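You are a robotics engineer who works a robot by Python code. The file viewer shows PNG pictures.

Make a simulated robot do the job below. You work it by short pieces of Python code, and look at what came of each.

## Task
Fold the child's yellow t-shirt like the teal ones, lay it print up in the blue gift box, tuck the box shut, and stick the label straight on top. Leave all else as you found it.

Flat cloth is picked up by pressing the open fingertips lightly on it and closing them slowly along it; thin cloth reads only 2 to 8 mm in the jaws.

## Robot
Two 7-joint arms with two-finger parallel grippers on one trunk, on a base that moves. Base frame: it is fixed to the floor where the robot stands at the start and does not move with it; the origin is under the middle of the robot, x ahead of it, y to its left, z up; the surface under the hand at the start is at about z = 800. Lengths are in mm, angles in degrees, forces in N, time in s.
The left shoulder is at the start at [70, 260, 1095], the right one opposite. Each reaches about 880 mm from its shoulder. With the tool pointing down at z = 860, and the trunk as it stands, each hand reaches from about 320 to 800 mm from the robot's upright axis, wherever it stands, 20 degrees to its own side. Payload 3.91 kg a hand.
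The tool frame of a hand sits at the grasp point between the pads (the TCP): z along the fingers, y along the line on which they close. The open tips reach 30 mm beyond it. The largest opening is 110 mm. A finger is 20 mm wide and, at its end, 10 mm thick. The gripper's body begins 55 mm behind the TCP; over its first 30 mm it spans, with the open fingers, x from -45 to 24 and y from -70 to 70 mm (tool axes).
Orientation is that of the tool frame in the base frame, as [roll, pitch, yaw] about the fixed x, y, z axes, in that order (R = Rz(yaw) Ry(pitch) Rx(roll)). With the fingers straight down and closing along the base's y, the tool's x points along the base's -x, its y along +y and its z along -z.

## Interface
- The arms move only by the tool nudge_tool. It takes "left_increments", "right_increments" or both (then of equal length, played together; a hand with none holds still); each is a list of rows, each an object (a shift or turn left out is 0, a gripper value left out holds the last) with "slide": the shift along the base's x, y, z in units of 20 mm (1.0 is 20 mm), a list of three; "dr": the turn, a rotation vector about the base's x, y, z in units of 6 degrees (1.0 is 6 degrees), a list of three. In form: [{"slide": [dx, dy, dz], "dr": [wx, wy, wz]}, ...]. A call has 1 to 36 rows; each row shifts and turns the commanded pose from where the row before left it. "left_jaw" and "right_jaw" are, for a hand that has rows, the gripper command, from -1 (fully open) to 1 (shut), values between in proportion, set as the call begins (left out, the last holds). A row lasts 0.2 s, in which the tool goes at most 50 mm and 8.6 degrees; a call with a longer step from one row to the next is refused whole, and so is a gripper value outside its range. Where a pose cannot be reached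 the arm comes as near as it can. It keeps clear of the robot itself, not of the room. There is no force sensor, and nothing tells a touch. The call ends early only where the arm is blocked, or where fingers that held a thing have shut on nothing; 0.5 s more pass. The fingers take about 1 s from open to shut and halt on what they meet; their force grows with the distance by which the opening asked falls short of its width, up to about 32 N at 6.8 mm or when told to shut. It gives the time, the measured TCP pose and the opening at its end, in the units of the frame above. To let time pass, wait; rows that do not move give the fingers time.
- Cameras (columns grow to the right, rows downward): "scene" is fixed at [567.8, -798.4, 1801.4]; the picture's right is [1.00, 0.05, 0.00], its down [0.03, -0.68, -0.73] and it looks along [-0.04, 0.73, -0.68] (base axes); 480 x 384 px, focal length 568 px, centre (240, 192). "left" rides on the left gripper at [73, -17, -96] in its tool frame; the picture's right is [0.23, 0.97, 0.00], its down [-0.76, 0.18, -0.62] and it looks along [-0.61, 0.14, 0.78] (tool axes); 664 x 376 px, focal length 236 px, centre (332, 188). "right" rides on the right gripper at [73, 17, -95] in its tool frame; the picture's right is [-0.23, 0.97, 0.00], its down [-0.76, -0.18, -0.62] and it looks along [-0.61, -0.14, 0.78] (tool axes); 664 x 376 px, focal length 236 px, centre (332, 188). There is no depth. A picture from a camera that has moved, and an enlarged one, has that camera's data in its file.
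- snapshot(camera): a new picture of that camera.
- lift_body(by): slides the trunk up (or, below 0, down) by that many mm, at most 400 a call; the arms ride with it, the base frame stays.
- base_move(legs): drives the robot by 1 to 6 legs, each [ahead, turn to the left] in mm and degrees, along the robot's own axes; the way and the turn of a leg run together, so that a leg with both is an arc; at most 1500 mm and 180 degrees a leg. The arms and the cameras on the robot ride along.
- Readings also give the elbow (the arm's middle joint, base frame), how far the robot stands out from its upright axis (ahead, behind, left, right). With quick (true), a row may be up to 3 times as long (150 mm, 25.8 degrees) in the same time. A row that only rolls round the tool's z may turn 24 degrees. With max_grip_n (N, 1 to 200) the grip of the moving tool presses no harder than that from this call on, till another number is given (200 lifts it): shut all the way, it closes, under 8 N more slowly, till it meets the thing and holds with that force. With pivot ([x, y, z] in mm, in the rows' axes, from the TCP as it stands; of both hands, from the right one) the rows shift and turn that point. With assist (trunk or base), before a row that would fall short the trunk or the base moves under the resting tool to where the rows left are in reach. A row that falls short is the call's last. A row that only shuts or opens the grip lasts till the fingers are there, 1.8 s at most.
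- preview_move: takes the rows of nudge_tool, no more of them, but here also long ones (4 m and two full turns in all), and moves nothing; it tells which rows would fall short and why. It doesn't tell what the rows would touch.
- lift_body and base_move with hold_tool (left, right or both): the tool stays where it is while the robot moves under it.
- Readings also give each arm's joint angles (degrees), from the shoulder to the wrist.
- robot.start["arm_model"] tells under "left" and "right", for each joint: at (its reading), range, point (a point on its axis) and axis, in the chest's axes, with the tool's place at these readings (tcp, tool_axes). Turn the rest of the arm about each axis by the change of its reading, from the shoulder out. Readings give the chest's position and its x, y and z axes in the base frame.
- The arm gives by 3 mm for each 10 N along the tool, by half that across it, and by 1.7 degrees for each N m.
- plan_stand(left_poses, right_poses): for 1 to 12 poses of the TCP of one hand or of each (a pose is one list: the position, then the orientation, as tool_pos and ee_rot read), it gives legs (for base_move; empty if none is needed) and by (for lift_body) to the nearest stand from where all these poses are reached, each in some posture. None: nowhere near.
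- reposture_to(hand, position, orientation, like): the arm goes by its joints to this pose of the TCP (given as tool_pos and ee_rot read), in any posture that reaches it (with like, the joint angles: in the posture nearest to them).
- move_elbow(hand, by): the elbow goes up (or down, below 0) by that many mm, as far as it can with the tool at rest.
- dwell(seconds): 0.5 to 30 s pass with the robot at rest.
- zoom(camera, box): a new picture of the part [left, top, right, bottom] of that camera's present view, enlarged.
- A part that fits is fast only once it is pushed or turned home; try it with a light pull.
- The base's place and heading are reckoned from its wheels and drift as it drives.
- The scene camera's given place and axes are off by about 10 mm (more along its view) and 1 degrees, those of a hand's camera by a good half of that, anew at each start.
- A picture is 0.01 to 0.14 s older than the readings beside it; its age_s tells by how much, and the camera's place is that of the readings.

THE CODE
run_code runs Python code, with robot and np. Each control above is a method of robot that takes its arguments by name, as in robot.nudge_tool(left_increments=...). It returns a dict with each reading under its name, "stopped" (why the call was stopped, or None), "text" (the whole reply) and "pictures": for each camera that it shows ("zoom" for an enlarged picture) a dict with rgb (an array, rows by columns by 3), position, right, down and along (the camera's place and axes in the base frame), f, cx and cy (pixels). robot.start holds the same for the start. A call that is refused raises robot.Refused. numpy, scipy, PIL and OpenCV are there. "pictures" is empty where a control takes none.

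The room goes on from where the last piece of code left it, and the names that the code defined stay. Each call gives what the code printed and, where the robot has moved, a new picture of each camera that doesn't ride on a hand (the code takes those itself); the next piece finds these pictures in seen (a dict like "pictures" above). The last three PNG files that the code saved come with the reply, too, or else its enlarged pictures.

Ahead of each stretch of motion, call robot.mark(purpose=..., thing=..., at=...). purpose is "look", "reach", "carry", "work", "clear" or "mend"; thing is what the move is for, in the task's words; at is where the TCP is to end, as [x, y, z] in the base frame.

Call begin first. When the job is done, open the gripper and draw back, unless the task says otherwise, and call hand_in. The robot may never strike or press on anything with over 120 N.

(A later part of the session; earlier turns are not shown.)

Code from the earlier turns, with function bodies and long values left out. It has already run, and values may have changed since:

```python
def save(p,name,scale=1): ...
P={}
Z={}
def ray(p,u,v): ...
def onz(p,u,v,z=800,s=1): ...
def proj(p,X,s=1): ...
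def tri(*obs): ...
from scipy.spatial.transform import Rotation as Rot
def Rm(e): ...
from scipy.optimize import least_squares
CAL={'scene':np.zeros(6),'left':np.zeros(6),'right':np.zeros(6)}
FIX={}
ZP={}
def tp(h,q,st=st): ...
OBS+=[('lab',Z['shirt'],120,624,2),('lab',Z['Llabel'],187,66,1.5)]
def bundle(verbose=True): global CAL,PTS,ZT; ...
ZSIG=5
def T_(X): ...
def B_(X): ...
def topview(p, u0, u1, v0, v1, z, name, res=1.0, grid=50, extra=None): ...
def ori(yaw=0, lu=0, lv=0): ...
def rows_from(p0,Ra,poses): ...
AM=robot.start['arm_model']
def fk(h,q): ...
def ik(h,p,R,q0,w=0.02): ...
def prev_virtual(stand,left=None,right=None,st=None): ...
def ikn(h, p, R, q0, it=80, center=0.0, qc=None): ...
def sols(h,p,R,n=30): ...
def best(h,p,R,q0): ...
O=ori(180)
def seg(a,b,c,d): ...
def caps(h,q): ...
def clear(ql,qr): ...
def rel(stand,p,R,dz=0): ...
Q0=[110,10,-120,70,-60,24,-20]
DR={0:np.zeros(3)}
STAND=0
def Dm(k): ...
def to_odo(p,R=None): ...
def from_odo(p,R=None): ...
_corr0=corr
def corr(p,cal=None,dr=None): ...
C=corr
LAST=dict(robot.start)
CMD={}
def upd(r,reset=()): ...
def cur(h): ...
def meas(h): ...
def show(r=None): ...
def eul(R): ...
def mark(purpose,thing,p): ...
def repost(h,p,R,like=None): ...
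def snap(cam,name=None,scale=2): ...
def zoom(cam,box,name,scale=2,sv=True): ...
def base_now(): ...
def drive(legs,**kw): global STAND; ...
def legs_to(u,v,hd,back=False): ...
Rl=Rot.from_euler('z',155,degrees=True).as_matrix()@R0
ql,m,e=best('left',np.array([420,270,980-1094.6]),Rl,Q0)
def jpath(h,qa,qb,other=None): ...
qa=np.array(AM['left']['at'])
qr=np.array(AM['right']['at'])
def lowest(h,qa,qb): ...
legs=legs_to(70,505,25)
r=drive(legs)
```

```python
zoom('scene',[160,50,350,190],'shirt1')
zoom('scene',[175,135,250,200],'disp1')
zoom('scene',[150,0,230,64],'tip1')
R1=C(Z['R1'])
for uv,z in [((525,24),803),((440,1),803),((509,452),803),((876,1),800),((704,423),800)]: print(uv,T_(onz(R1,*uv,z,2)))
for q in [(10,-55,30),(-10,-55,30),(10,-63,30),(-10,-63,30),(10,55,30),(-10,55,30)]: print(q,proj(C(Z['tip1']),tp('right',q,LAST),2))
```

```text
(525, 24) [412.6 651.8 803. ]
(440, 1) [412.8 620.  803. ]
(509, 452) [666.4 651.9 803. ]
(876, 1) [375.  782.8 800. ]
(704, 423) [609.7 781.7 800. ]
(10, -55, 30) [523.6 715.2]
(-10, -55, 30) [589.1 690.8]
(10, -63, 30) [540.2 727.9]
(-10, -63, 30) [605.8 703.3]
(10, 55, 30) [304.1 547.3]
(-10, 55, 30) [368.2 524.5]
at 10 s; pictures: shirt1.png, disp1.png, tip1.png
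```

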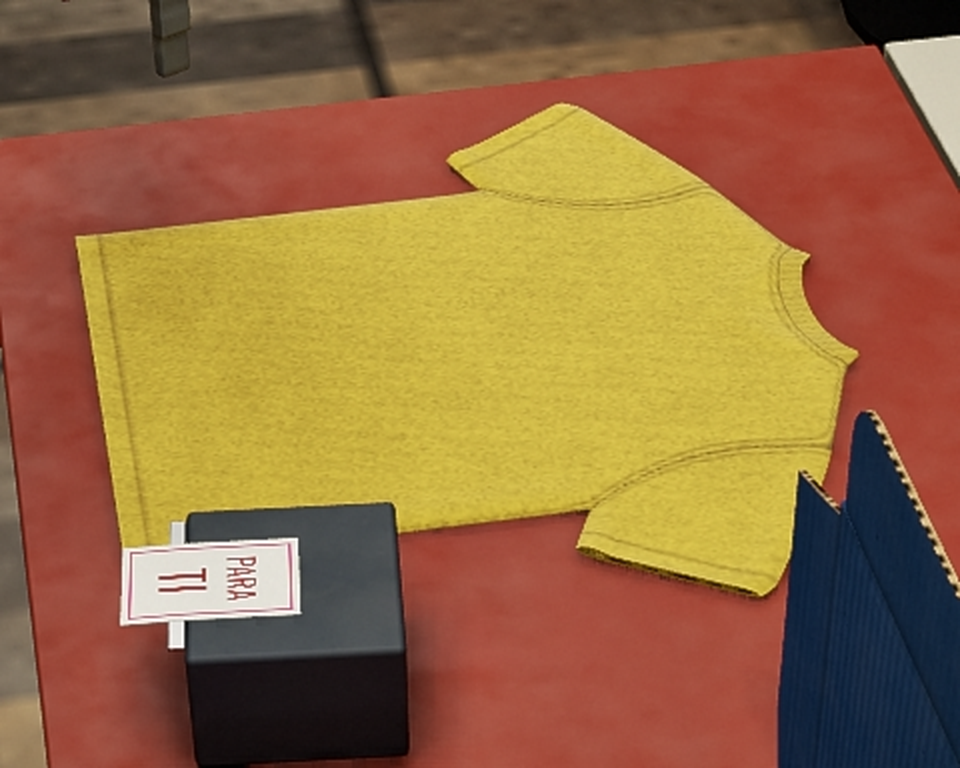

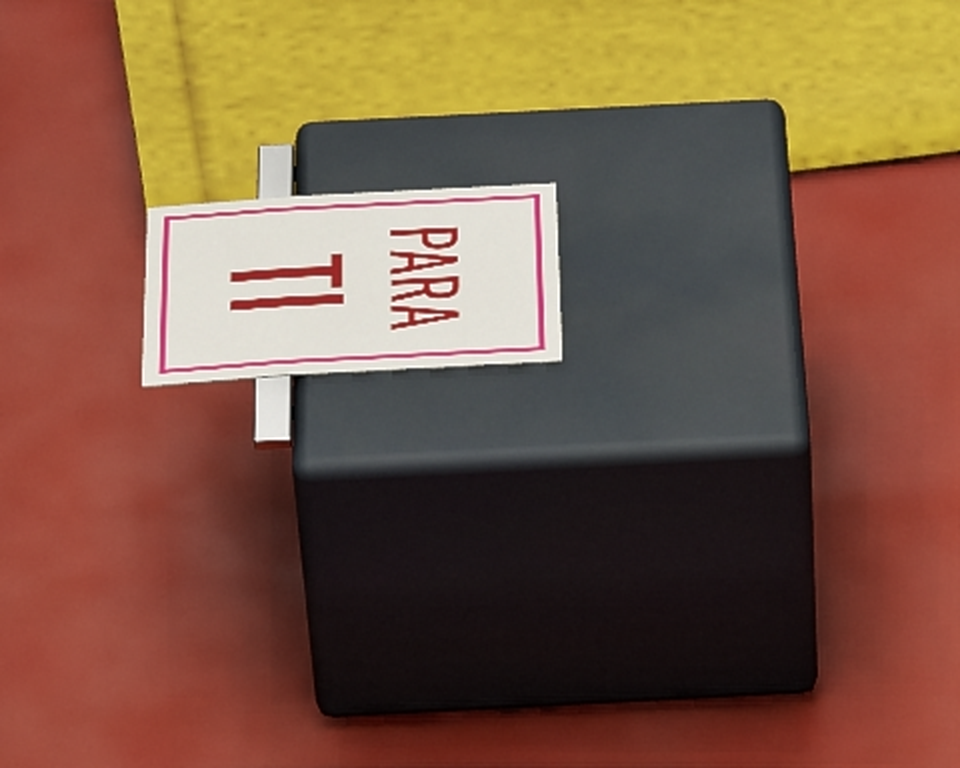

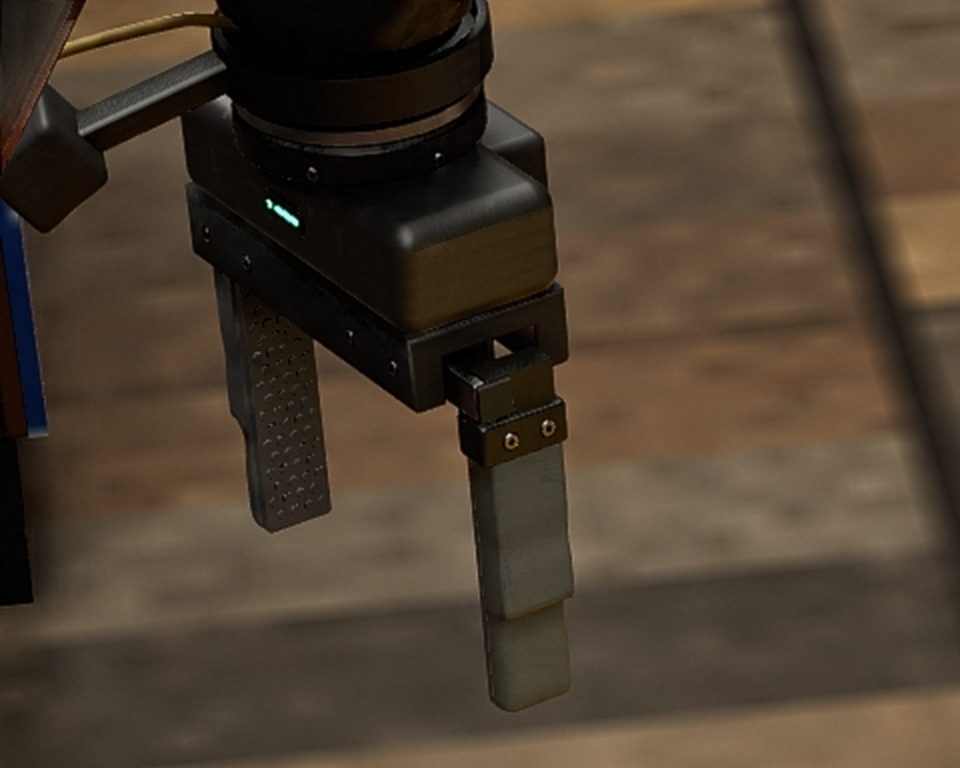

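```python
def register(obs,k=None):
    k=STAND if k is None else k
    d0=DR[k].copy();b=LAST['robot x, y, heading']
    def f(x):
        dr=dict(DR);dr[k]=x;r=[]
        for o in obs:
            q=corr(o[1],None,dr)
            if o[0]=='pt': r+=list((T_(onz(q,o[2],o[3],o[5][2],o[4]))-o[5])[:2])
            elif o[0]=='line': r.append(T_(onz(q,o[2],o[3],o[7],o[4]))[o[5]]-o[6])
            elif o[0]=='tip':
                X=Rot.from_euler('z',x[2],degrees=True).apply(o[5])+[x[0],x[1],0]
                r+=list((proj(q,X,o[4])-[o[2],o[3]])*np.linalg.norm(X-q['position'])/q['f']/o[4]*0.5)
        return np.r_[r,(x-d0)/[40,40,1.5]]
    s=least_squares(f,d0);DR[k]=s.x;print('drift',s.x.round(2).tolist(),'res',s.fun[:-3])
for n,(u,v) in dict(hemL=(76,237),armpitL=(480,190),slvL1=(447,160),slvL2a=(556,103),slvL2=(572,105),shL=(710,185),neckL=(808,255),neckR=(858,354),slvR2=(768,596),slvR1=(577,549),armpitR=(590,510),sideR=(400,531),hemR=(123,547)).items():
    print(n,T_(onz(C(Z['shirt1']),u,v,803,2)))
print('left table edge',[T_(onz(C(Z['shirt1']),u,v,800,2)) for u,v in [(0,141),(400,97),(875,45)]],'front',[T_(onz(C(Z['shirt1']),u,v,800,2)) for u,v in [(0,315),(48,766)]])
register([('pt',Z['R1'],525,24,2,np.array([406.6,658.5,803])),('line',Z['R1'],509,452,2,1,659.5,803),('line',Z['R1'],876,1,2,1,787.5,800),('line',Z['R1'],704,423,2,1,789,800),
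 ('tip',Z['tip1'],273,533,2,tp('right',(10,55,30),LAST)),('tip',Z['tip1'],331,511,2,tp('right',(-10,55,30),LAST))])
show()
sb=base_now()
for pl,pr in [((423,640,920),(715,725,900)),((423,640,830),(728,727,830)),((423,533,838),(728,450,840))]:
  for lean in (-8,-12):
    ql,ml,el=best('left',*rel(sb,pl,O),Q0);qr,mr,er=best('right',*rel(sb,pr,ori(180,lean)),Q0)
    print('  ',lean,ql.round(0),round(ml),round(el,1),qr.round(0),round(mr),round(er,1),'clear',round(clear(ql,qr)),jpath('right',np.array(LAST['right_joint angles']),qr),jpath('left',np.array(LAST['left_joint angles']),ql,qr))
```

```text
hemL [404.4 659.5 803. ]
armpitL [664.2 661.8 803. ]
slvL1 [649.7 701.4 803. ]
slvL2a [733.5 756.6 803. ]
slvL2 [743.4 751.9 803. ]
shL [809.6 638.  803. ]
neckL [849.6 548.3 803. ]
neckR [850.7 441.3 803. ]
slvR2 [742.1 236.7 803. ]
slvR1 [649.8 295.4 803. ]
armpitR [664.  327.4 803. ]
sideR [557.  329.6 803. ]
hemR [404.5 345.3 803. ]
left table edge [array([364.3, 789.2, 800. ]), array([633.4, 790.4, 800. ]), array([963.8, 791.6, 800. ])] front [array([351.6, 587.4, 800. ]), array([350.3, 180.6, 800. ])]
drift [-1.91, 2.27, 0.45] res [-0.5 -0.8  0.3  0.9  0.1  0.2  0.9  1.   0.7]
left at [ 145.4 1071.8  982.5] err [0. 0. 0.] ang 0.0 gap 110.0 q [-3, 125, 4, 128, -66, 27, 136]
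right at [450.4 725.  934.3] err [0. 0. 0.] ang 0.0 gap 110.0 q [133, -13, -129, 99, -35, 34, -156]
base [ 64.  484.8] 26.4 chest z 1094.6 t 9.7
   -8 [ 118.   -3. -104.  112.  -64.   20.    0.] 20 0.0 [ 107.  -12. -136.   41.  -65.   39.   -6.] 11 0.0 clear 46 (43, 0, None) (98, 45, 46)
   -12 [ 118.   -3. -104.  112.  -64.   20.    0.] 20 0.0 [ 106.  -10. -127.   44.  -70.   28.   -8.] 13 0.0 clear 55 (55, 0, None) (98, 45, 55)
   -8 [ 105.   -5. -108.  111.  -66.    8.   -1.] 18 0.0 [  97.  -15. -139.   29.  -64.   39.  -11.] 8 0.0 clear 22 (57, 0, None) (108, 7, 22)
   -12 [ 105.   -5. -108.  111.  -66.    8.   -1.] 18 0.0 [  98.  -12. -131.   36.  -66.   27.  -10.] 11 0.0 clear 40 (66, 0, None) (108, 7, 40)
   -8 [ 98. -19. -96.  99. -80.   6.   2.] 4 0.0 [ 111.   34. -127.   95.  -64.    7.   -5.] 20 0.0 clear 153 (64, 0, None) (141, 29, 153)
   -12 [ 98. -19. -96.  99. -80.   6.   2.] 4 0.0 [ 111.   35. -126.   98.  -63.    2.   -3.] 21 0.0 clear 145 (63, 0, None) (141, 29, 145)
at 10 s; pictures: none, as the robot has not moved
```

```python
OS=ori(180,-10)
qr,mr,er=best('right',*rel(sb,(716,728,900),OS),Q0);ql,ml,el=best('left',*rel(sb,(423,640,915),O),Q0)
mark('reach','yellow t-shirt',(716,728,900))
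r=repost('right',(716,728,900),OS,qr);show(r)
mark('reach','yellow t-shirt',(423,640,915))
r=repost('left',(423,640,915),O,ql);show(r)
snap('left','L2');snap('right','R2');
```

```text
left at [ 145.4 1071.5  982.5] err [ 0.  -0.3  0. ] ang 0.1 gap 110.0 q [-3, 125, 4, 128, -66, 26, 136]
right at [716.1 728.2 899.9] err [0. 0. 0.] ang 0.0 gap 110.0 q [107, -12, -135, 43, -65, 36, -5]
base [ 64.  484.8] 26.5 chest z 1094.9 t 13.2
Traceback (most recent call last):
  File "code21", line 7, in <module>
    r=repost('left',(423,640,915),O,ql);show(r)
  File "code15", line 36, in repost
    return upd(robot.reposture_to(hand=h,position=[float(x) for x in pp],orientation=eul(RR),**kw),(h,))
               ~~~~~~~~~~~~~~~~~~^^^^^^^^^^^^^^^^^^^^^^^^^^^^^^^^^^^^^^^^^^^^^^^^^^^^^^^^^^^^^^^^^
Refused: it found no way there; nothing moved
at 13 s; pictures: scene
```

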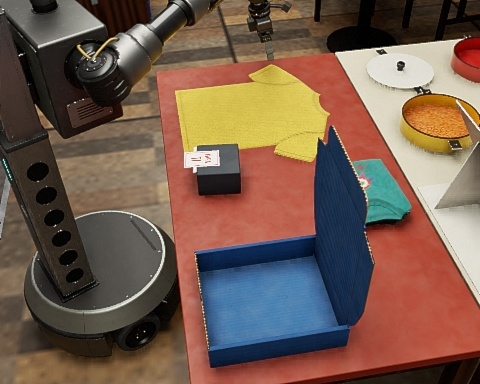

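```python
def over_table_min(h,qa,qb,sb):
    zs=[9999];Rs=Rot.from_euler('z',sb[2],degrees=True).as_matrix();tilt=0
    for t in np.linspace(0,1,41):
        p,R,_,_=fk(h,qa+(qb-qa)*t);tilt=max(tilt,np.degrees(np.arccos(-R[2,2])))
        for c in [(10,65,30),(-10,65,30),(10,-65,30),(-10,-65,30),(95,0,-80)]:
            X=Rs@(p+R@np.array(c))+[sb[0],sb[1],1094.6]
            if X[0]>330 and X[1]<810: zs.append(X[2])
    return round(min(zs)),round(tilt)
qa=np.array(LAST['left_joint angles']);qrn=np.array(LAST['right_joint angles'])
cands=[]
for p in [(423,640,915),(420,650,890),(400,680,895),(380,720,895),(360,750,895),(340,800,895),(320,830,890)]:
    q,m,e=best('left',*rel(sb,p,O),Q0);cands.append((p,q));print(p,q.round(0),round(m),jpath('left',qa,q,qrn),over_table_min('left',qa,q,sb))
pp,RR=to_odo((423,640,915),O)
r=robot.preview_move(left_increments=rows_from(*CMD['left'],[(pp,RR)]));print(r['text'])
```

```text
code22:5: RuntimeWarning: invalid value encountered in arccos
  p,R,_,_=fk(h,qa+(qb-qa)*t);tilt=max(tilt,np.degrees(np.arccos(-R[2,2])))
(423, 640, 915) [ 118.   -4. -104.  112.  -65.   19.    0.] 19 (99, 42, 50) (871, 51)
(420, 650, 890) [ 115.   -3. -107.  114.  -64.   16.    0.] 20 (98, 29, 58) (847, 50)
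(400, 680, 895) [ 118.    2. -110.  120.  -60.   15.    1.] 24 (90, 27, 92) (850, 50)
(380, 720, 895) [ 116.    9. -107.  126.  -65.   13.   -1.] 18 (87, 31, 127) (842, 45)
(360, 750, 895) [ 116.   14. -109.  130.  -65.   12.   -2.] 14 (84, 31, 157) (841, 43)
(340, 800, 895) [ 117.   23. -111.  134.  -66.   11.   -8.] 10 (83, 33, 194) (860, 40)
(320, 830, 890) [ 116.   29. -112.  137.  -68.   10.  -11.] 7 (82, 33, 222) (858, 37)
left hand would fall short: row 1 (row 1: joint 7 at its end (1 is at the shoulder); short by 450.0 mm and 133.0 degrees; another posture of the arm reaches the last pose; with assist the robot looks for a place from which the rows are in reach)
at 13 s; pictures: scene
```

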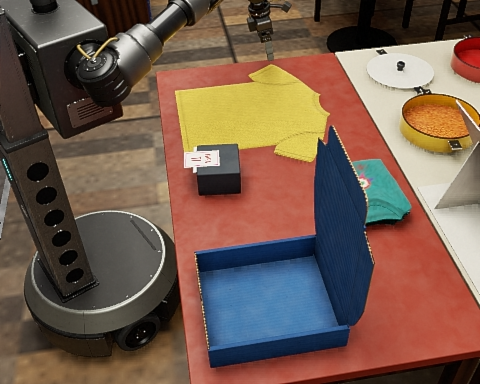

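```python
for p,q in cands[2:]:
    try:
        mark('reach','yellow t-shirt',p)
        r=repost('left',p,O,q);print('went',p);show(r);break
    except robot.Refused as e: print(p,e)
snap('left','L2');snap('right','R2');
```

```text
(400, 680, 895) it found no way there; nothing moved
(380, 720, 895) it found no way there; nothing moved
(360, 750, 895) it found no way there; nothing moved
(340, 800, 895) it found no way there; nothing moved
(320, 830, 890) it found no way there; nothing moved
at 13 s; pictures: scene, L2.png, R2.png
```

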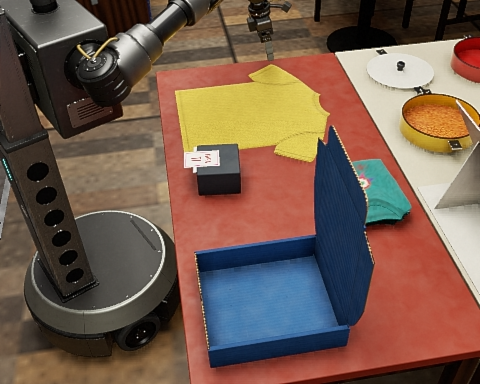

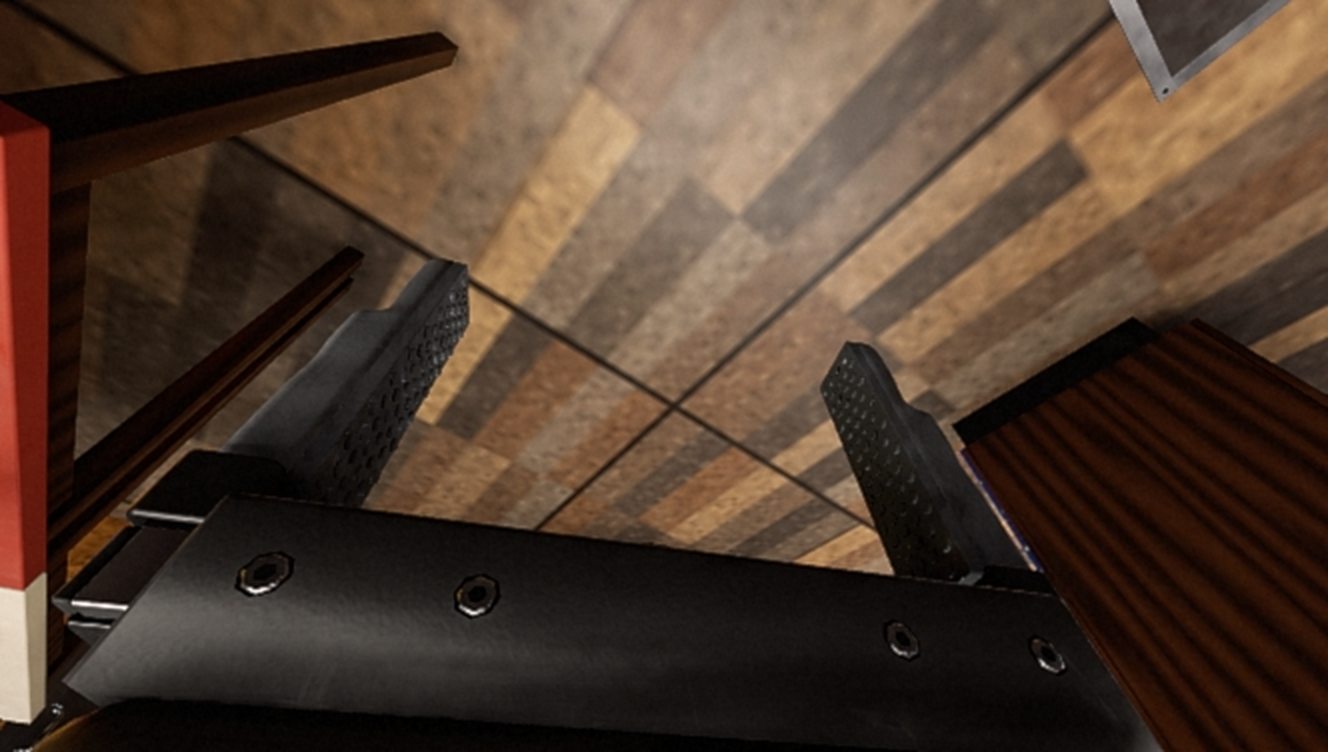

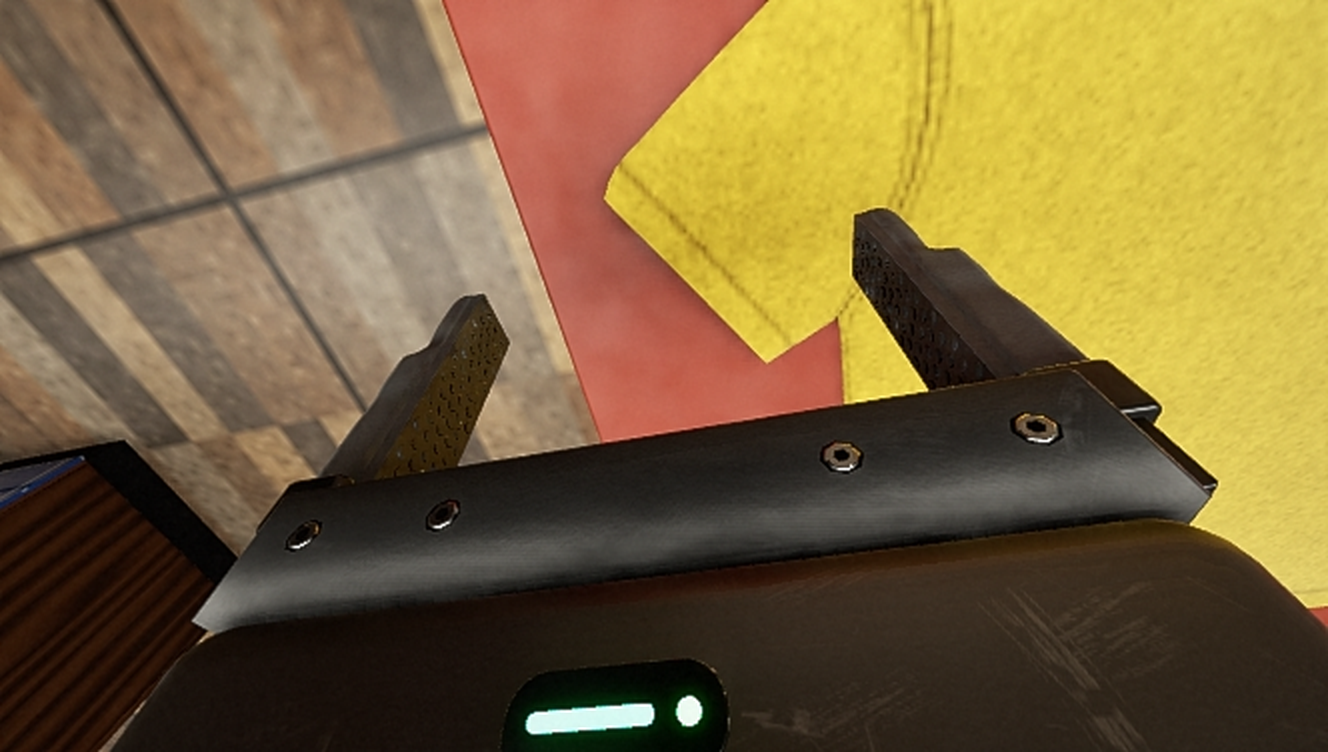

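```python
def pstats(h,qa,qb):
    F=[fk(h,qa+(qb-qa)*t) for t in np.linspace(0,1,13)]
    ps=np.array([f[0] for f in F]);a,b=ps[0],ps[-1];d=b-a;n=max(d@d,1e-6)
    dev=max(np.linalg.norm(x-a-d*np.clip((x-a)@d/n,0,1)) for x in ps)
    sink=min(a[2],b[2])-ps[:,2].min()
    tilt=max(np.degrees(np.arccos(np.clip(-f[1][2,2],-1,1))) for f in F)
    return dev,sink,tilt
rg=np.array(AM['left']['range']);out=[]
for x in (280,330,380):
 for y in (300,400,480,560):
  for z in (800,850,900):
   for j1 in (60,90,120):
    q,e=ikn('left',np.array([x,y,z-1094.6]),ori(155),[j1,60,-j1,125,-70,0,-40])
    if e<1 and q[1]<88 and (np.minimum(q-rg[:,0],rg[:,1]-q)>3).all():
        out.append(((x,y,z),q.round(0),np.round(pstats('left',qa,q))))
for o in sorted(out,key=lambda o:o[2][2])[:15]: print(o)
print(np.array([np.r_[fk('left',qa+(cands[0][1]-qa)*t)[0],fk('left',qa+(cands[0][1]-qa)*t)[1][:,2]*100,fk('left',qa+(cands[0][1]-qa)*t)[2][3]] for t in np.linspace(0,1,11)]))
```

```text
((330, 480, 800), array([ 118.,   80., -129.,  129.,  -78.,   -4.,  -69.]), array([78.,  7., 14.]))
((380, 560, 800), array([ 118.,   79., -130.,  107.,  -76.,    1.,  -89.]), array([77., 13., 16.]))
((380, 480, 800), array([ 115.,   73., -129.,  119.,  -73.,   -1.,  -71.]), array([81., 14., 18.]))
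((330, 400, 800), array([ 112.,   67., -128.,  139.,  -72.,   -7.,  -48.]), array([76., 12., 19.]))
((380, 400, 800), array([ 111.,   62., -127.,  129.,  -70.,   -3.,  -52.]), array([83., 16., 21.]))
((380, 400, 850), array([ 119.,   63., -124.,  131.,  -76.,    4.,  -50.]), array([84., 28., 23.]))
((380, 400, 900), array([ 126.,   63., -122.,  132.,  -80.,   12.,  -49.]), array([86., 45., 24.]))
((380, 300, 800), array([ 107.,   45., -123.,  135.,  -67.,   -6.,  -30.]), array([85., 15., 27.]))
((380, 300, 850), array([ 114.,   47., -120.,  138.,  -70.,    3.,  -28.]), array([84., 26., 29.]))
((380, 300, 900), array([ 121.,   47., -117.,  139.,  -73.,   12.,  -27.]), array([82., 42., 30.]))
[[ 336.3  486.9 -112.     0.1   -0.  -100.   113.8  567.9  217.7]
 [ 332.6  485.3 -148.8    8.   -21.5  -97.3   79.1  611.3  143.4]
 [ 347.1  452.8 -187.4   13.   -42.1  -89.8   78.7  634.7   60. ]
 [ 374.8  392.9 -214.1   12.7  -59.7  -79.2  113.   636.7  -16.5]
 [ 404.7  313.4 -221.7    6.1  -72.   -69.1  175.2  617.5  -71.4]
 [ 424.8  224.7 -211.6   -5.3  -77.4  -63.   252.9  578.6  -94.7]
 [ 427.8  138.2 -192.4  -18.2  -75.   -63.6  330.9  522.7  -83. ]
 [ 415.    64.6 -175.7  -27.6  -64.6  -71.2  394.1  453.2  -39.8]
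 [ 395.8   11.9 -169.5  -29.   -47.3  -83.2  430.9  374.4   25.4]
 [ 383.8  -16.1 -173.8  -19.7  -24.8  -94.8  435.   290.7   99.2]
 [ 390.6  -20.3 -179.6    0.     0.  -100.   406.4  206.5  167.2]]
at 13 s; pictures: none, as the robot has not moved
```

```python
Rs=Rot.from_euler('z',sb[2],degrees=True).as_matrix()
for x,y,z in [(400,300,880),(380,400,880),(380,400,850),(380,480,820),(330,480,800)]:
    q,m,e=best('left',np.array([x,y,z-1094.6]),ori(155),[115,60,-122,130,-75,5,-45])
    p=Rs@[x,y,z]+[sb[0],sb[1],0];R=Rs@ori(155)
    print(p,q.round(0),round(m),np.round(pstats('left',qa,q)),over_table_min('left',qa,q,sb))
    try:
        mark('reach','yellow t-shirt',p)
        r=repost('left',p,R,q);print('went',p);show(r);break
    except robot.Refused as e: print(e)
```

```text
[289.2 931.2 880. ] [ 117.   47. -116.  134.  -73.    9.  -31.] 10 [87. 37. 30.] (9999, 30)
went [289.2 931.2 880. ]
left at [289.4 931.4 880. ] err [0. 0. 0.] ang 0.0 gap 110.0 q [117, 46, -117, 134, -72, 9, -31]
right at [715.9 728.5 899.9] err [-0.1  0.3  0. ] ang 0.1 gap 110.0 q [107, -12, -135, 42, -66, 36, -6]
base [ 64.  484.8] 26.5 chest z 1094.0 t 17.7
at 18 s; pictures: scene
```

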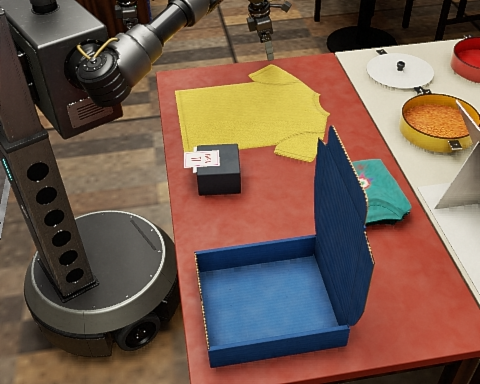

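```python
from scipy.spatial.transform import Slerp
from scipy.interpolate import PchipInterpolator
def jaw(w): return float(np.clip(1-2*w/110,-1,1))
def path(h,wps,n=None,step=30,astep=6,ease=True,start=None,smooth=True):
    p0,Ra=start or cur(h);Ps=[p0];Rs_=[Ra]
    for w in wps:
        Ps.append(np.array(w[0],float));Rs_.append(w[1] if w[1] is not None else Rs_[-1])
    Ps=np.array(Ps);rot=Rot.from_matrix(Rs_)
    seg=np.maximum(np.maximum(np.linalg.norm(np.diff(Ps,axis=0),axis=1)/step,np.degrees((rot[1:]*rot[:-1].inv()).magnitude())/astep),1e-3)
    s=np.r_[0,np.cumsum(seg)]
    if n is None: n=int(np.ceil(s[-1]))+(1 if ease else 0)
    t=np.arange(1,n+1)/n
    if ease: t=.7*t+.3*(1-np.cos(np.pi*t))/2
    t=np.clip(t*s[-1],0,s[-1])
    pos=PchipInterpolator(s,Ps)(t) if (len(Ps)>2 and smooth) else np.array([np.interp(t,s,Ps[:,i]) for i in range(3)]).T
    return list(zip(pos,Slerp(s,rot)(t).as_matrix()))
def mk(left,right):
    n=max(len(left or []),len(right or []));kw={};ends={}
    for h,ps in (('left',left),('right',right)):
        if ps:
            ps=list(ps)+[ps[-1]]*(n-len(ps));o=[to_odo(p,R) for p,R in ps]
            kw[h+'_increments']=rows_from(*CMD[h],o);ends[h]=o[-1]
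    return kw,ends
def prev(left=None,right=None):
    kw,_=mk(left,right);r=robot.preview_move(**kw);print('preview:',r['text']);return 'fall short' not in r['text'] or 'no row' in r['text']
def go(left=None,right=None,lj=None,rj=None,quiet=False,**extra):
    kw,ends=mk(left,right)
    if lj is not None: kw['left_jaw']=jaw(lj)
    if rj is not None: kw['right_jaw']=jaw(rj)
    r=robot.nudge_tool(**kw,**extra);upd(r);CMD.update(ends)
    if r.get('stopped') or 'short' in r['text']:
        print(r['text']);upd(r,tuple(ends))
    if not quiet: show(r)
    return r
def hold(h,n=1): return [cur(h)]*n
def tip2tcp(tip,R): return np.array(tip,float)-R[:,2]*30
R2=C(Z['R2'])
for uv in [(604,198),(613,170),(768,362),(838,318),(768,1),(443,1),(600,440)]: print(uv,T_(onz(R2,*uv,803,2)))
OS=ori(180,-8)
Lw=path('left',[((400,700,875),None if 0 else ori(185)),((421,640,855),O)],step=35)
Rw=path('right',[(tip2tcp((738,731,825),OS),OS)],n=len(Lw))
print(len(Lw));prev(Lw,Rw)
```

```text
(604, 198) [743.8 753.8 803. ]
(613, 170) [753.3 747.2 803. ]
(768, 362) [653.8 696.7 803. ]
(838, 318) [670.1 662.7 803. ]
(768, 1) [793.2 680.5 803. ]
(443, 1) [818.8 790.6 803. ]
(600, 440) [624.4 791.1 803. ]
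11
preview: every row is in reach
at 18 s; pictures: scene
```

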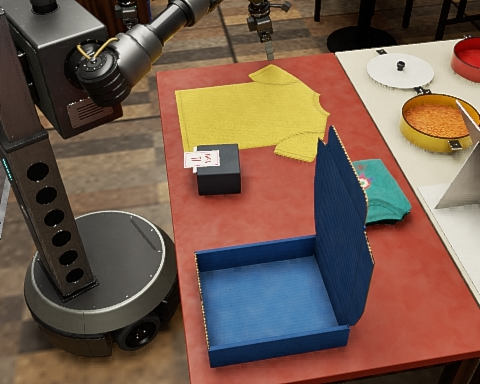

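```python
Rw=path('right',[(tip2tcp((742,731,825),OS),OS)],n=len(Lw))
mark('reach','yellow t-shirt',(421,640,830))
r=go(Lw,Rw,32,32)
snap('left','L3');snap('right','R3');
```

```text
left at [420.8 640.4 854.8] err [-0.2  0.4 -0.2] ang 0.3 gap 32.1 q [109, -5, -107, 111, -66, 11, 0]
right at [735.6 730.9 854.7] err [-2.2 -0.1 -0. ] ang 0.4 gap 32.5 q [98, -17, -147, 25, -62, 48, -10]
base [ 64.  484.8] 26.5 chest z 1095.5 t 20.6
at 21 s; pictures: scene, L3.png, R3.png
```

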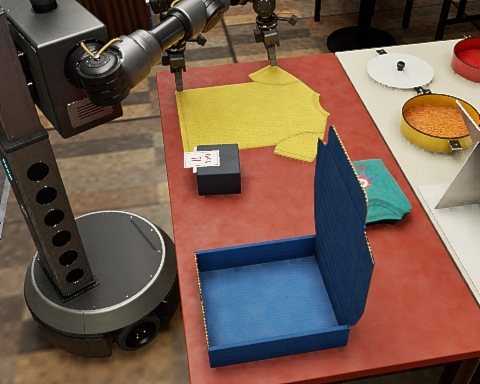

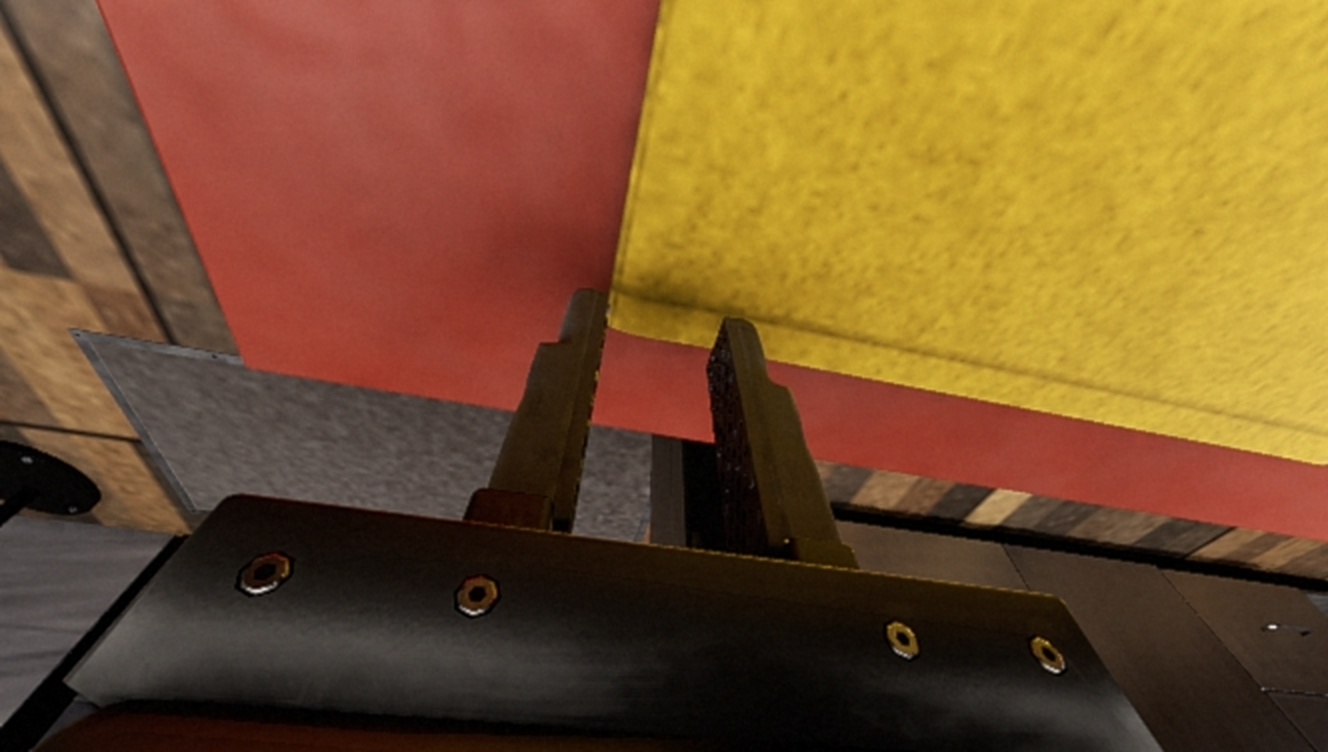

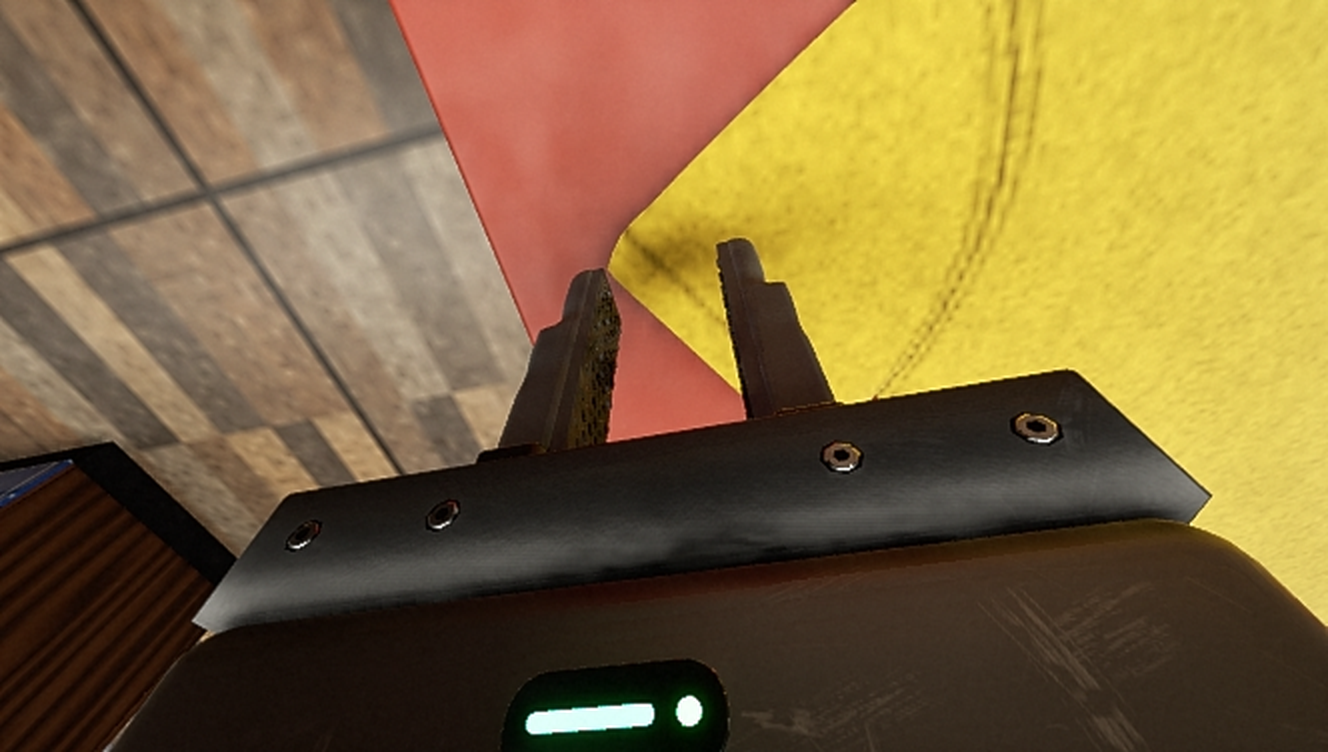

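```python
zoom('scene',[150,55,230,119],'corner1',sv=True)
zoom('scene',[240,40,304,91],'slv1',sv=True)
ST3=dict(LAST)
for uv in [(607,328),(661,1),(243,366),(1327,464),(98,1)]: print(uv,T_(onz(C(Z['L3']),*uv,803,2)))
for uv in [(607,271),(622,236),(856,1),(741,394)]: print(uv,T_(onz(C(Z['R3']),*uv,803,2)))
print(tri((C(Z['R2']),604,198,2),(C(Z['R3']),607,271,2),(C(Z['shirt1']),558,103,2)))
for h,n,w in(('left','L3',16),('right','R3',16.2)):
    print([proj(_corr0(Z[n]),tp(h,q,LAST),2) for q in [(10,-w,30),(-10,-w,30),(10,w,30),(-10,w,30)]])
```

```text
(607, 328) [404.5 653.5 803. ]
(661, 1) [496.1 654.9 803. ]
(243, 366) [356.8 783.2 803. ]
(1327, 464) [406.2 332.  803. ]
(98, 1) [466.7 781.5 803. ]
(607, 271) [743.6 753.9 803. ]
(622, 236) [754.1 745.5 803. ]
(856, 1) [799.8 669.1 803. ]
(741, 394) [683.3 715.7 803. ]
(array([553.1, 901.7, 800.8]), array([3.4, 2.6, 5.9]))
[array([602.7, 292.2]), array([593.3, 349.1]), array([712.9, 314.3]), array([694.7, 367.7])]
[array([611.9, 273.6]), array([630. , 328.7]), array([720.1, 250.3]), array([729.8, 309. ])]
at 21 s; pictures: corner1.png, slv1.png
```

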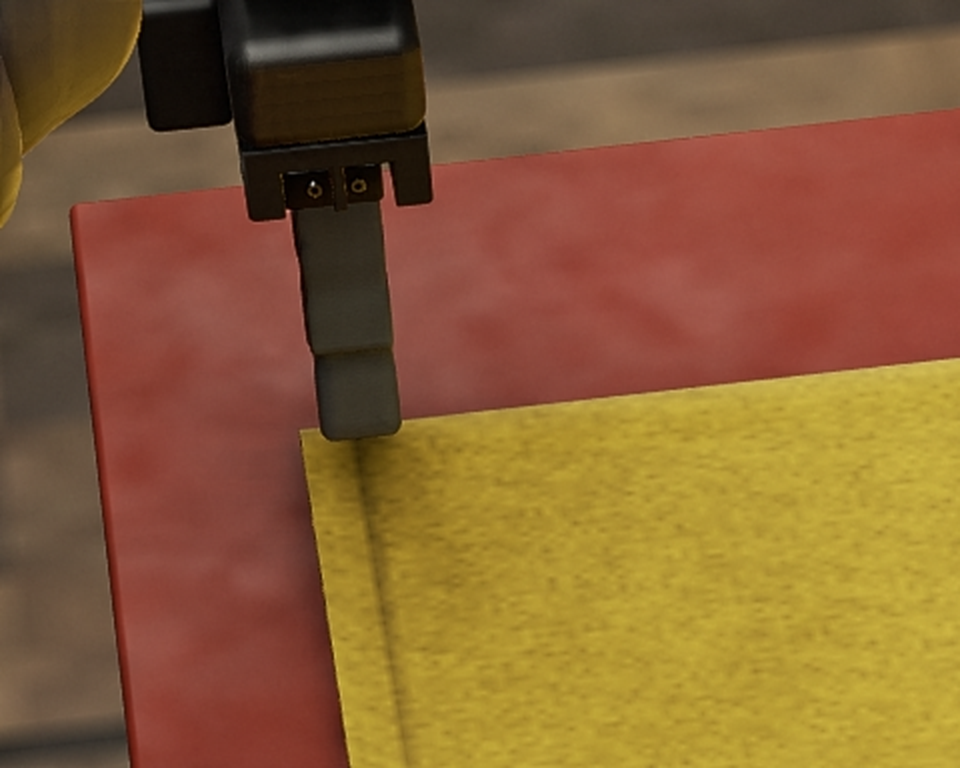

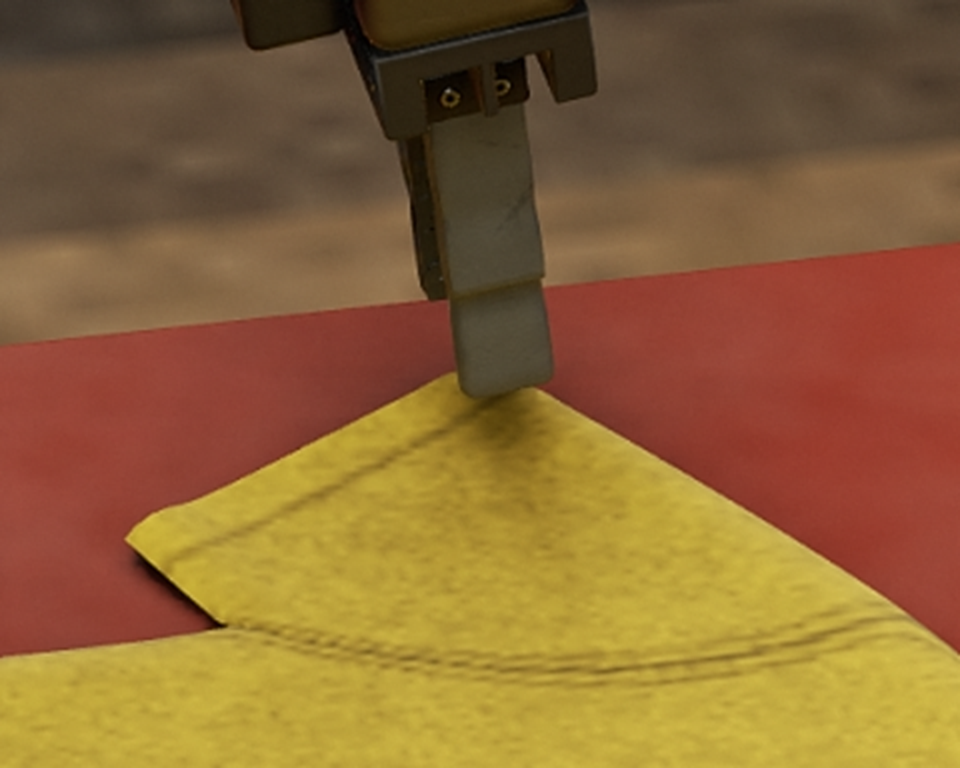

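```python
FIXK={}  # stand in which a fixed (robot) point was told
for n in FIX: FIXK[n]=0
ZS={n:1.0 for n in ZP}
def bundle(verbose=True):
    global CAL,PTS,ZT
    names=sorted({o[0] for o in OBS}-set(FIX));X0=[]
    ks=sorted(({o[1]['stand'] for o in OBS if o[1]['cam']!='scene'}|set(FIXK.values()))-{0})
    for n in names:
        ob=[(corr(o[1]),o[2],o[3],o[4]) for o in OBS if o[0]==n]
        X0.append(onz(ob[0][0],ob[0][1],ob[0][2],800+ZP[n],ob[0][3]) if n in ZP else tri(*ob)[0])
    def un(x):
        dr=dict(DR)
        for i,k in enumerate(ks): dr[k]=x[19+3*i:22+3*i]
        return {'scene':x[:6],'left':x[6:12],'right':x[12:18]},x[18],dr,dict(zip(names,x[19+3*len(ks):].reshape(-1,3)))
    def f(x):
        cal,zt,dr,pts=un(x);r=[];cache={}
        for n,p,u,v,s in OBS:
            if n in FIX:
                d=dr[FIXK[n]];X=Rot.from_euler('z',d[2],degrees=True).apply(FIX[n])+[d[0],d[1],0]
            else: X=pts[n]
            if id(p) not in cache: cache[id(p)]=corr(p,cal,dr)
            q=cache[id(p)]
            d=np.linalg.norm(X-q['position']);sig=np.hypot(2.0,(0.7 if n in FIX else 0.6)*p['f']*s/d)
            r+=list((proj(q,X,s)-[u,v])/sig)
        r+=list(cal['scene']/[10,10,18,1,1,1])+list(cal['left']/[5,5,7,.6,.6,.6])+list(cal['right']/[5,5,7,.6,.6,.6])+[(zt-ZT0)/ZSIG]
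        r+=[(pts[n][2]-zt-ZP[n])/ZS.get(n,1.) for n in names if n in ZP]
        for k in ks: r+=list(dr[k]/[50,50,3])
        return np.array(r)
    x0=np.r_[CAL['scene'],CAL['left'],CAL['right'],800,np.ravel([DR[k] for k in ks]),np.ravel(X0)]
    s=least_squares(f,x0,loss='soft_l1');CAL,ZT,dr,PTS=un(s.x);DR.update(dr)
    cov=np.linalg.inv(s.jac.T@s.jac)
    print('cost',s.cost,'zt',ZT,'+-',cov[18,18]**.5,{k:DR[k].round(2).tolist() for k in ks})
    for k in CAL: print(k,CAL[k].round(2).tolist())
    if verbose:
        for i,o in enumerate(OBS):
            if np.abs(s.fun[2*i:2*i+2]).max()>1: print(o[0],o[1]['cam'],s.fun[2*i:2*i+2],end='; ')
        print();print({n:T_(X) for n,X in PTS.items()})
ZT0=800
for n in ['hemL','slvL1','armL','slvR1','armR','slvR2']: ZP[n]=5;ZS[n]=3
def fix(n,h,q,pic,u,v,s=2,st=None):
    FIX[n]=tp(h,q,st or LAST);FIXK[n]=STAND;OBS.append((n,pic,u,v,s))
fix('l3a','left',(10,-16,30),Z['L3'],608,292);fix('l3b','left',(10,16,30),Z['L3'],724,317);fix('l3c','left',(-10,16,30),Z['L3'],707,366)
fix('r3a','right',(10,-16.2,30),Z['R3'],605,268);fix('r3b','right',(-10,-16.2,30),Z['R3'],622,319);fix('r3c','right',(10,16.2,30),Z['R3'],716,243)
fix('ls','left',(0,23,30),Z['corner1'],361,438);fix('rs','right',(0,23.2,30),Z['slv1'],509,391)
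OBS+=[('hemL',Z['R1'],525,24,2),('hemL',Z['L3'],607,328,2),('hemL',Z['corner1'],300,431,2),('tc',Z['corner1'],71,205,2),('tc',Z['L3'],243,366,2),('armL',Z['R2'],838,318,2),('armL',Z['slv1'],225,627,2),('slvL1',Z['R2'],768,362,2),('slvL1',Z['slv1'],125,539,2),('tipa',Z['R2'],604,198,2),('tipa',Z['R3'],607,271,2),('hemR',Z['L3'],1327,464,2),('hemR',P['left'],528,111,2)]
ZP['tc']=-1;ZP['tipa']=5;ZS['tipa']=3;ZP['hemR']=5;ZS['hemR']=3
bundle();show()
```

```text
cost 30.02495583365286 zt 799.8022065673939 +- 1.1919352110109451 {1: [-6.17, 4.74, 0.45]}
scene [2.78, -10.5, -4.86, -0.38, -1.36, 0.48]
left [0.84, -8.35, 2.43, -0.39, -0.03, 0.08]
right [-1.03, 6.19, 0.7, -0.53, -0.07, -0.1]
lfa left [4.1 0.1]; rfa right [-0.4 -1.1]; rfc right [-1.3 -1.6]; rfd right [-1.3 -0.2]; rtip scene [ 0.1 -1.4]; armL left [ 3.  -1.3]; l3b left [-2.3 -0.6]; l3c left [-2.9  0.5]; r3a right [1.9 1.2]; r3b right [2.4 2.6]; r3c right [0.8 1.8]; hemL right [-1.3 -0.5]; hemL left [-1.3 -1.1]; slvL1 right [-0.4  1.3]; 
{'armL': array([664.7, 665.2, 801.9]), 'armR': array([664.9, 329.3, 803.1]), 'bff': array([391.9, -78.3, 866. ]), 'bnf': array([ 391.5, -326.4,  864.8]), 'hemL': array([402.4, 659.7, 804.1]), 'hemR': array([402.9, 330.6, 802.7]), 'lab': array([394.8, 196. , 875.4]), 's1': array([ 458.2, -146.4,  802.8]), 's2': array([ 407.5, -155.1,  802.6]), 's3': array([ 454. , -188.8,  802.9]), 's4': array([ 575.8, -188.6,  802.9]), 's5': array([ 595.8, -117.4,  802.9]), 'slvL1': array([648.6, 700.8, 804.3]), 'slvR1': array([650.3, 293.5, 805.4]), 'slvR2': array([740.9, 237.2, 805. ]), 'tc': array([348.4, 793.2, 799.2]), 'tipa': array([740. , 756.8, 804.9])}
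left at [417.2 643.8 854.8] err [-0.2  0.4 -0.2] ang 0.3 gap 32.1 q [109, -5, -107, 111, -66, 11, 0]
right at [732.  734.3 854.7] err [-2.2 -0.1 -0. ] ang 0.4 gap 32.5 q [98, -17, -147, 25, -62, 48, -10]
base [ 60.4 488.1] 26.5 chest z 1095.5 t 20.6
at 21 s; pictures: none, as the robot has not moved
```

```python
OS=ori(180,-13)
Lw=path('left',[((418,639,840),O),((418,639,830),O)],n=5)
Rw=path('right',[(tip2tcp((743,733,812),OS),OS),(tip2tcp((743,733,802.2),OS),OS)],n=5)
prev(Lw,Rw)
r=go(Lw,Rw)
snap('left','L4');snap('right','R4');
```

```text
preview: every row is in reach
left at [417.8 638.5 832.2] err [-0.2 -0.5  2.2] ang 0.2 gap 32.1 q [106, -6, -108, 110, -66, 8, -1]
right at [736.2 733.1 833.5] err [-0.1  0.1  2.1] ang 0.2 gap 32.5 q [96, -14, -136, 29, -65, 31, -12]
base [ 60.4 488.1] 26.5 chest z 1095.7 t 22.0
at 22 s; pictures: scene, L4.png, R4.png
```

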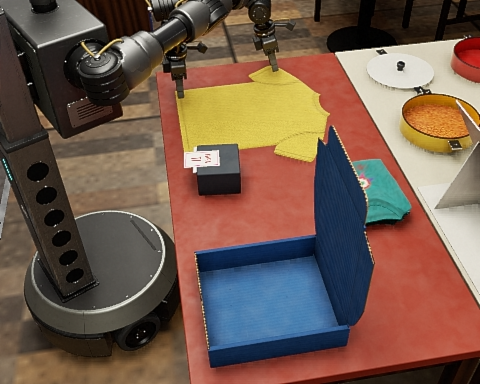

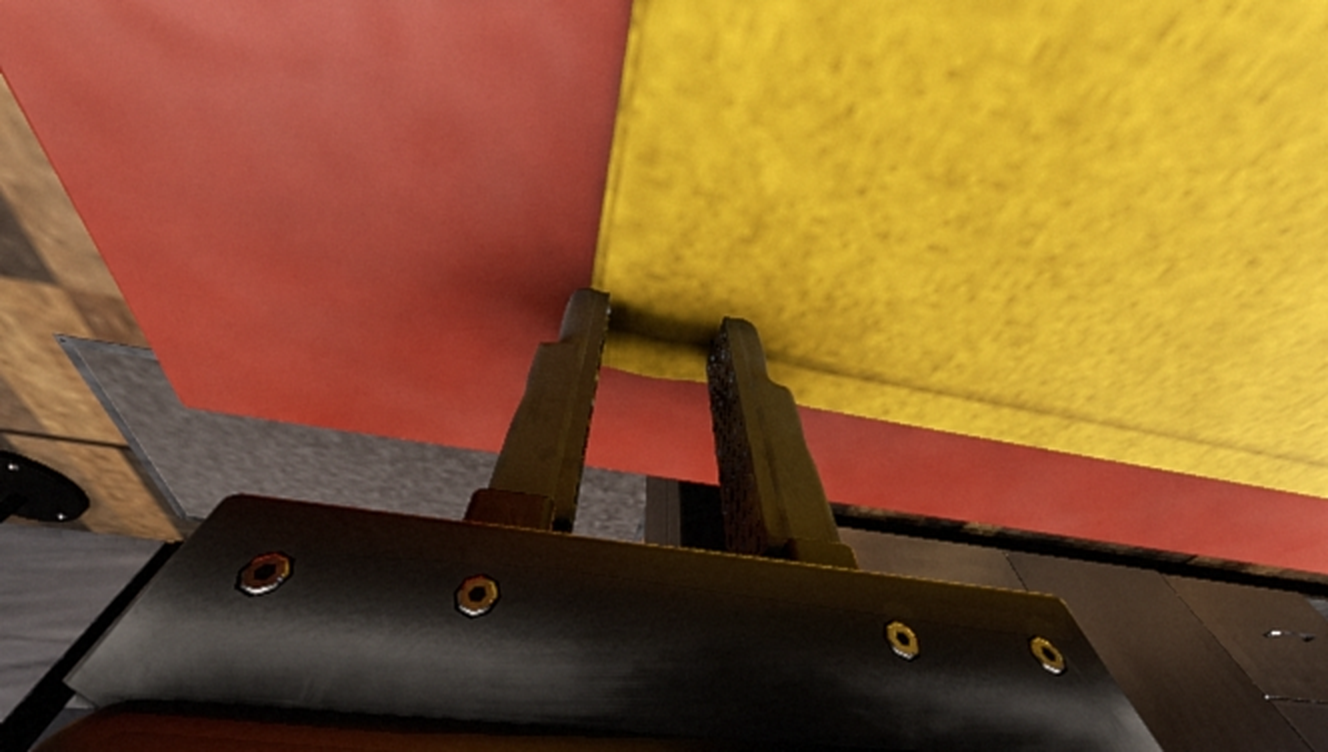

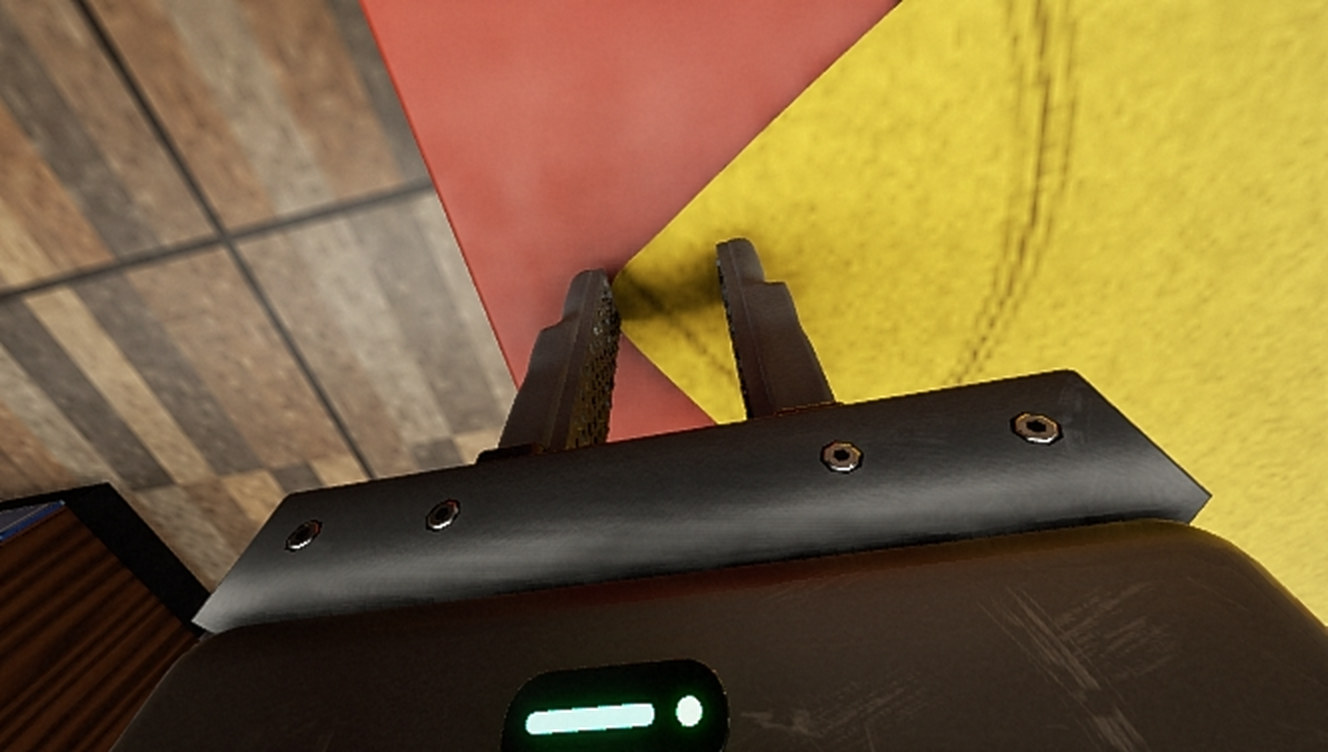

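```python
mark('work','yellow t-shirt',(418,626,830))
d=np.array([0,-13,0.3])
Lw=path('left',[(cur('left')[0]+d,None)],n=5);Rw=path('right',[(cur('right')[0]+d,None)],n=5)
r=go(Lw+Lw[-1:]*2,Rw,0,0,max_grip_n=7)
snap('left','L5');snap('right','R5');zoom('scene',[160,40,350,190],'sh5');
```

```text
left at [417.4 625.5 832.3] err [-0.6 -0.5  2. ] ang 0.5 gap 4.4 q [106, -8, -108, 109, -66, 8, 0]
right at [736.  720.  833.6] err [-0.3 -0.   1.9] ang 0.3 gap 2.9 q [98, -10, -129, 37, -66, 24, -11]
base [ 60.4 488.1] 26.4 chest z 1095.5 t 24.1
at 24 s; pictures: scene, L5.png, R5.png, sh5.png
```

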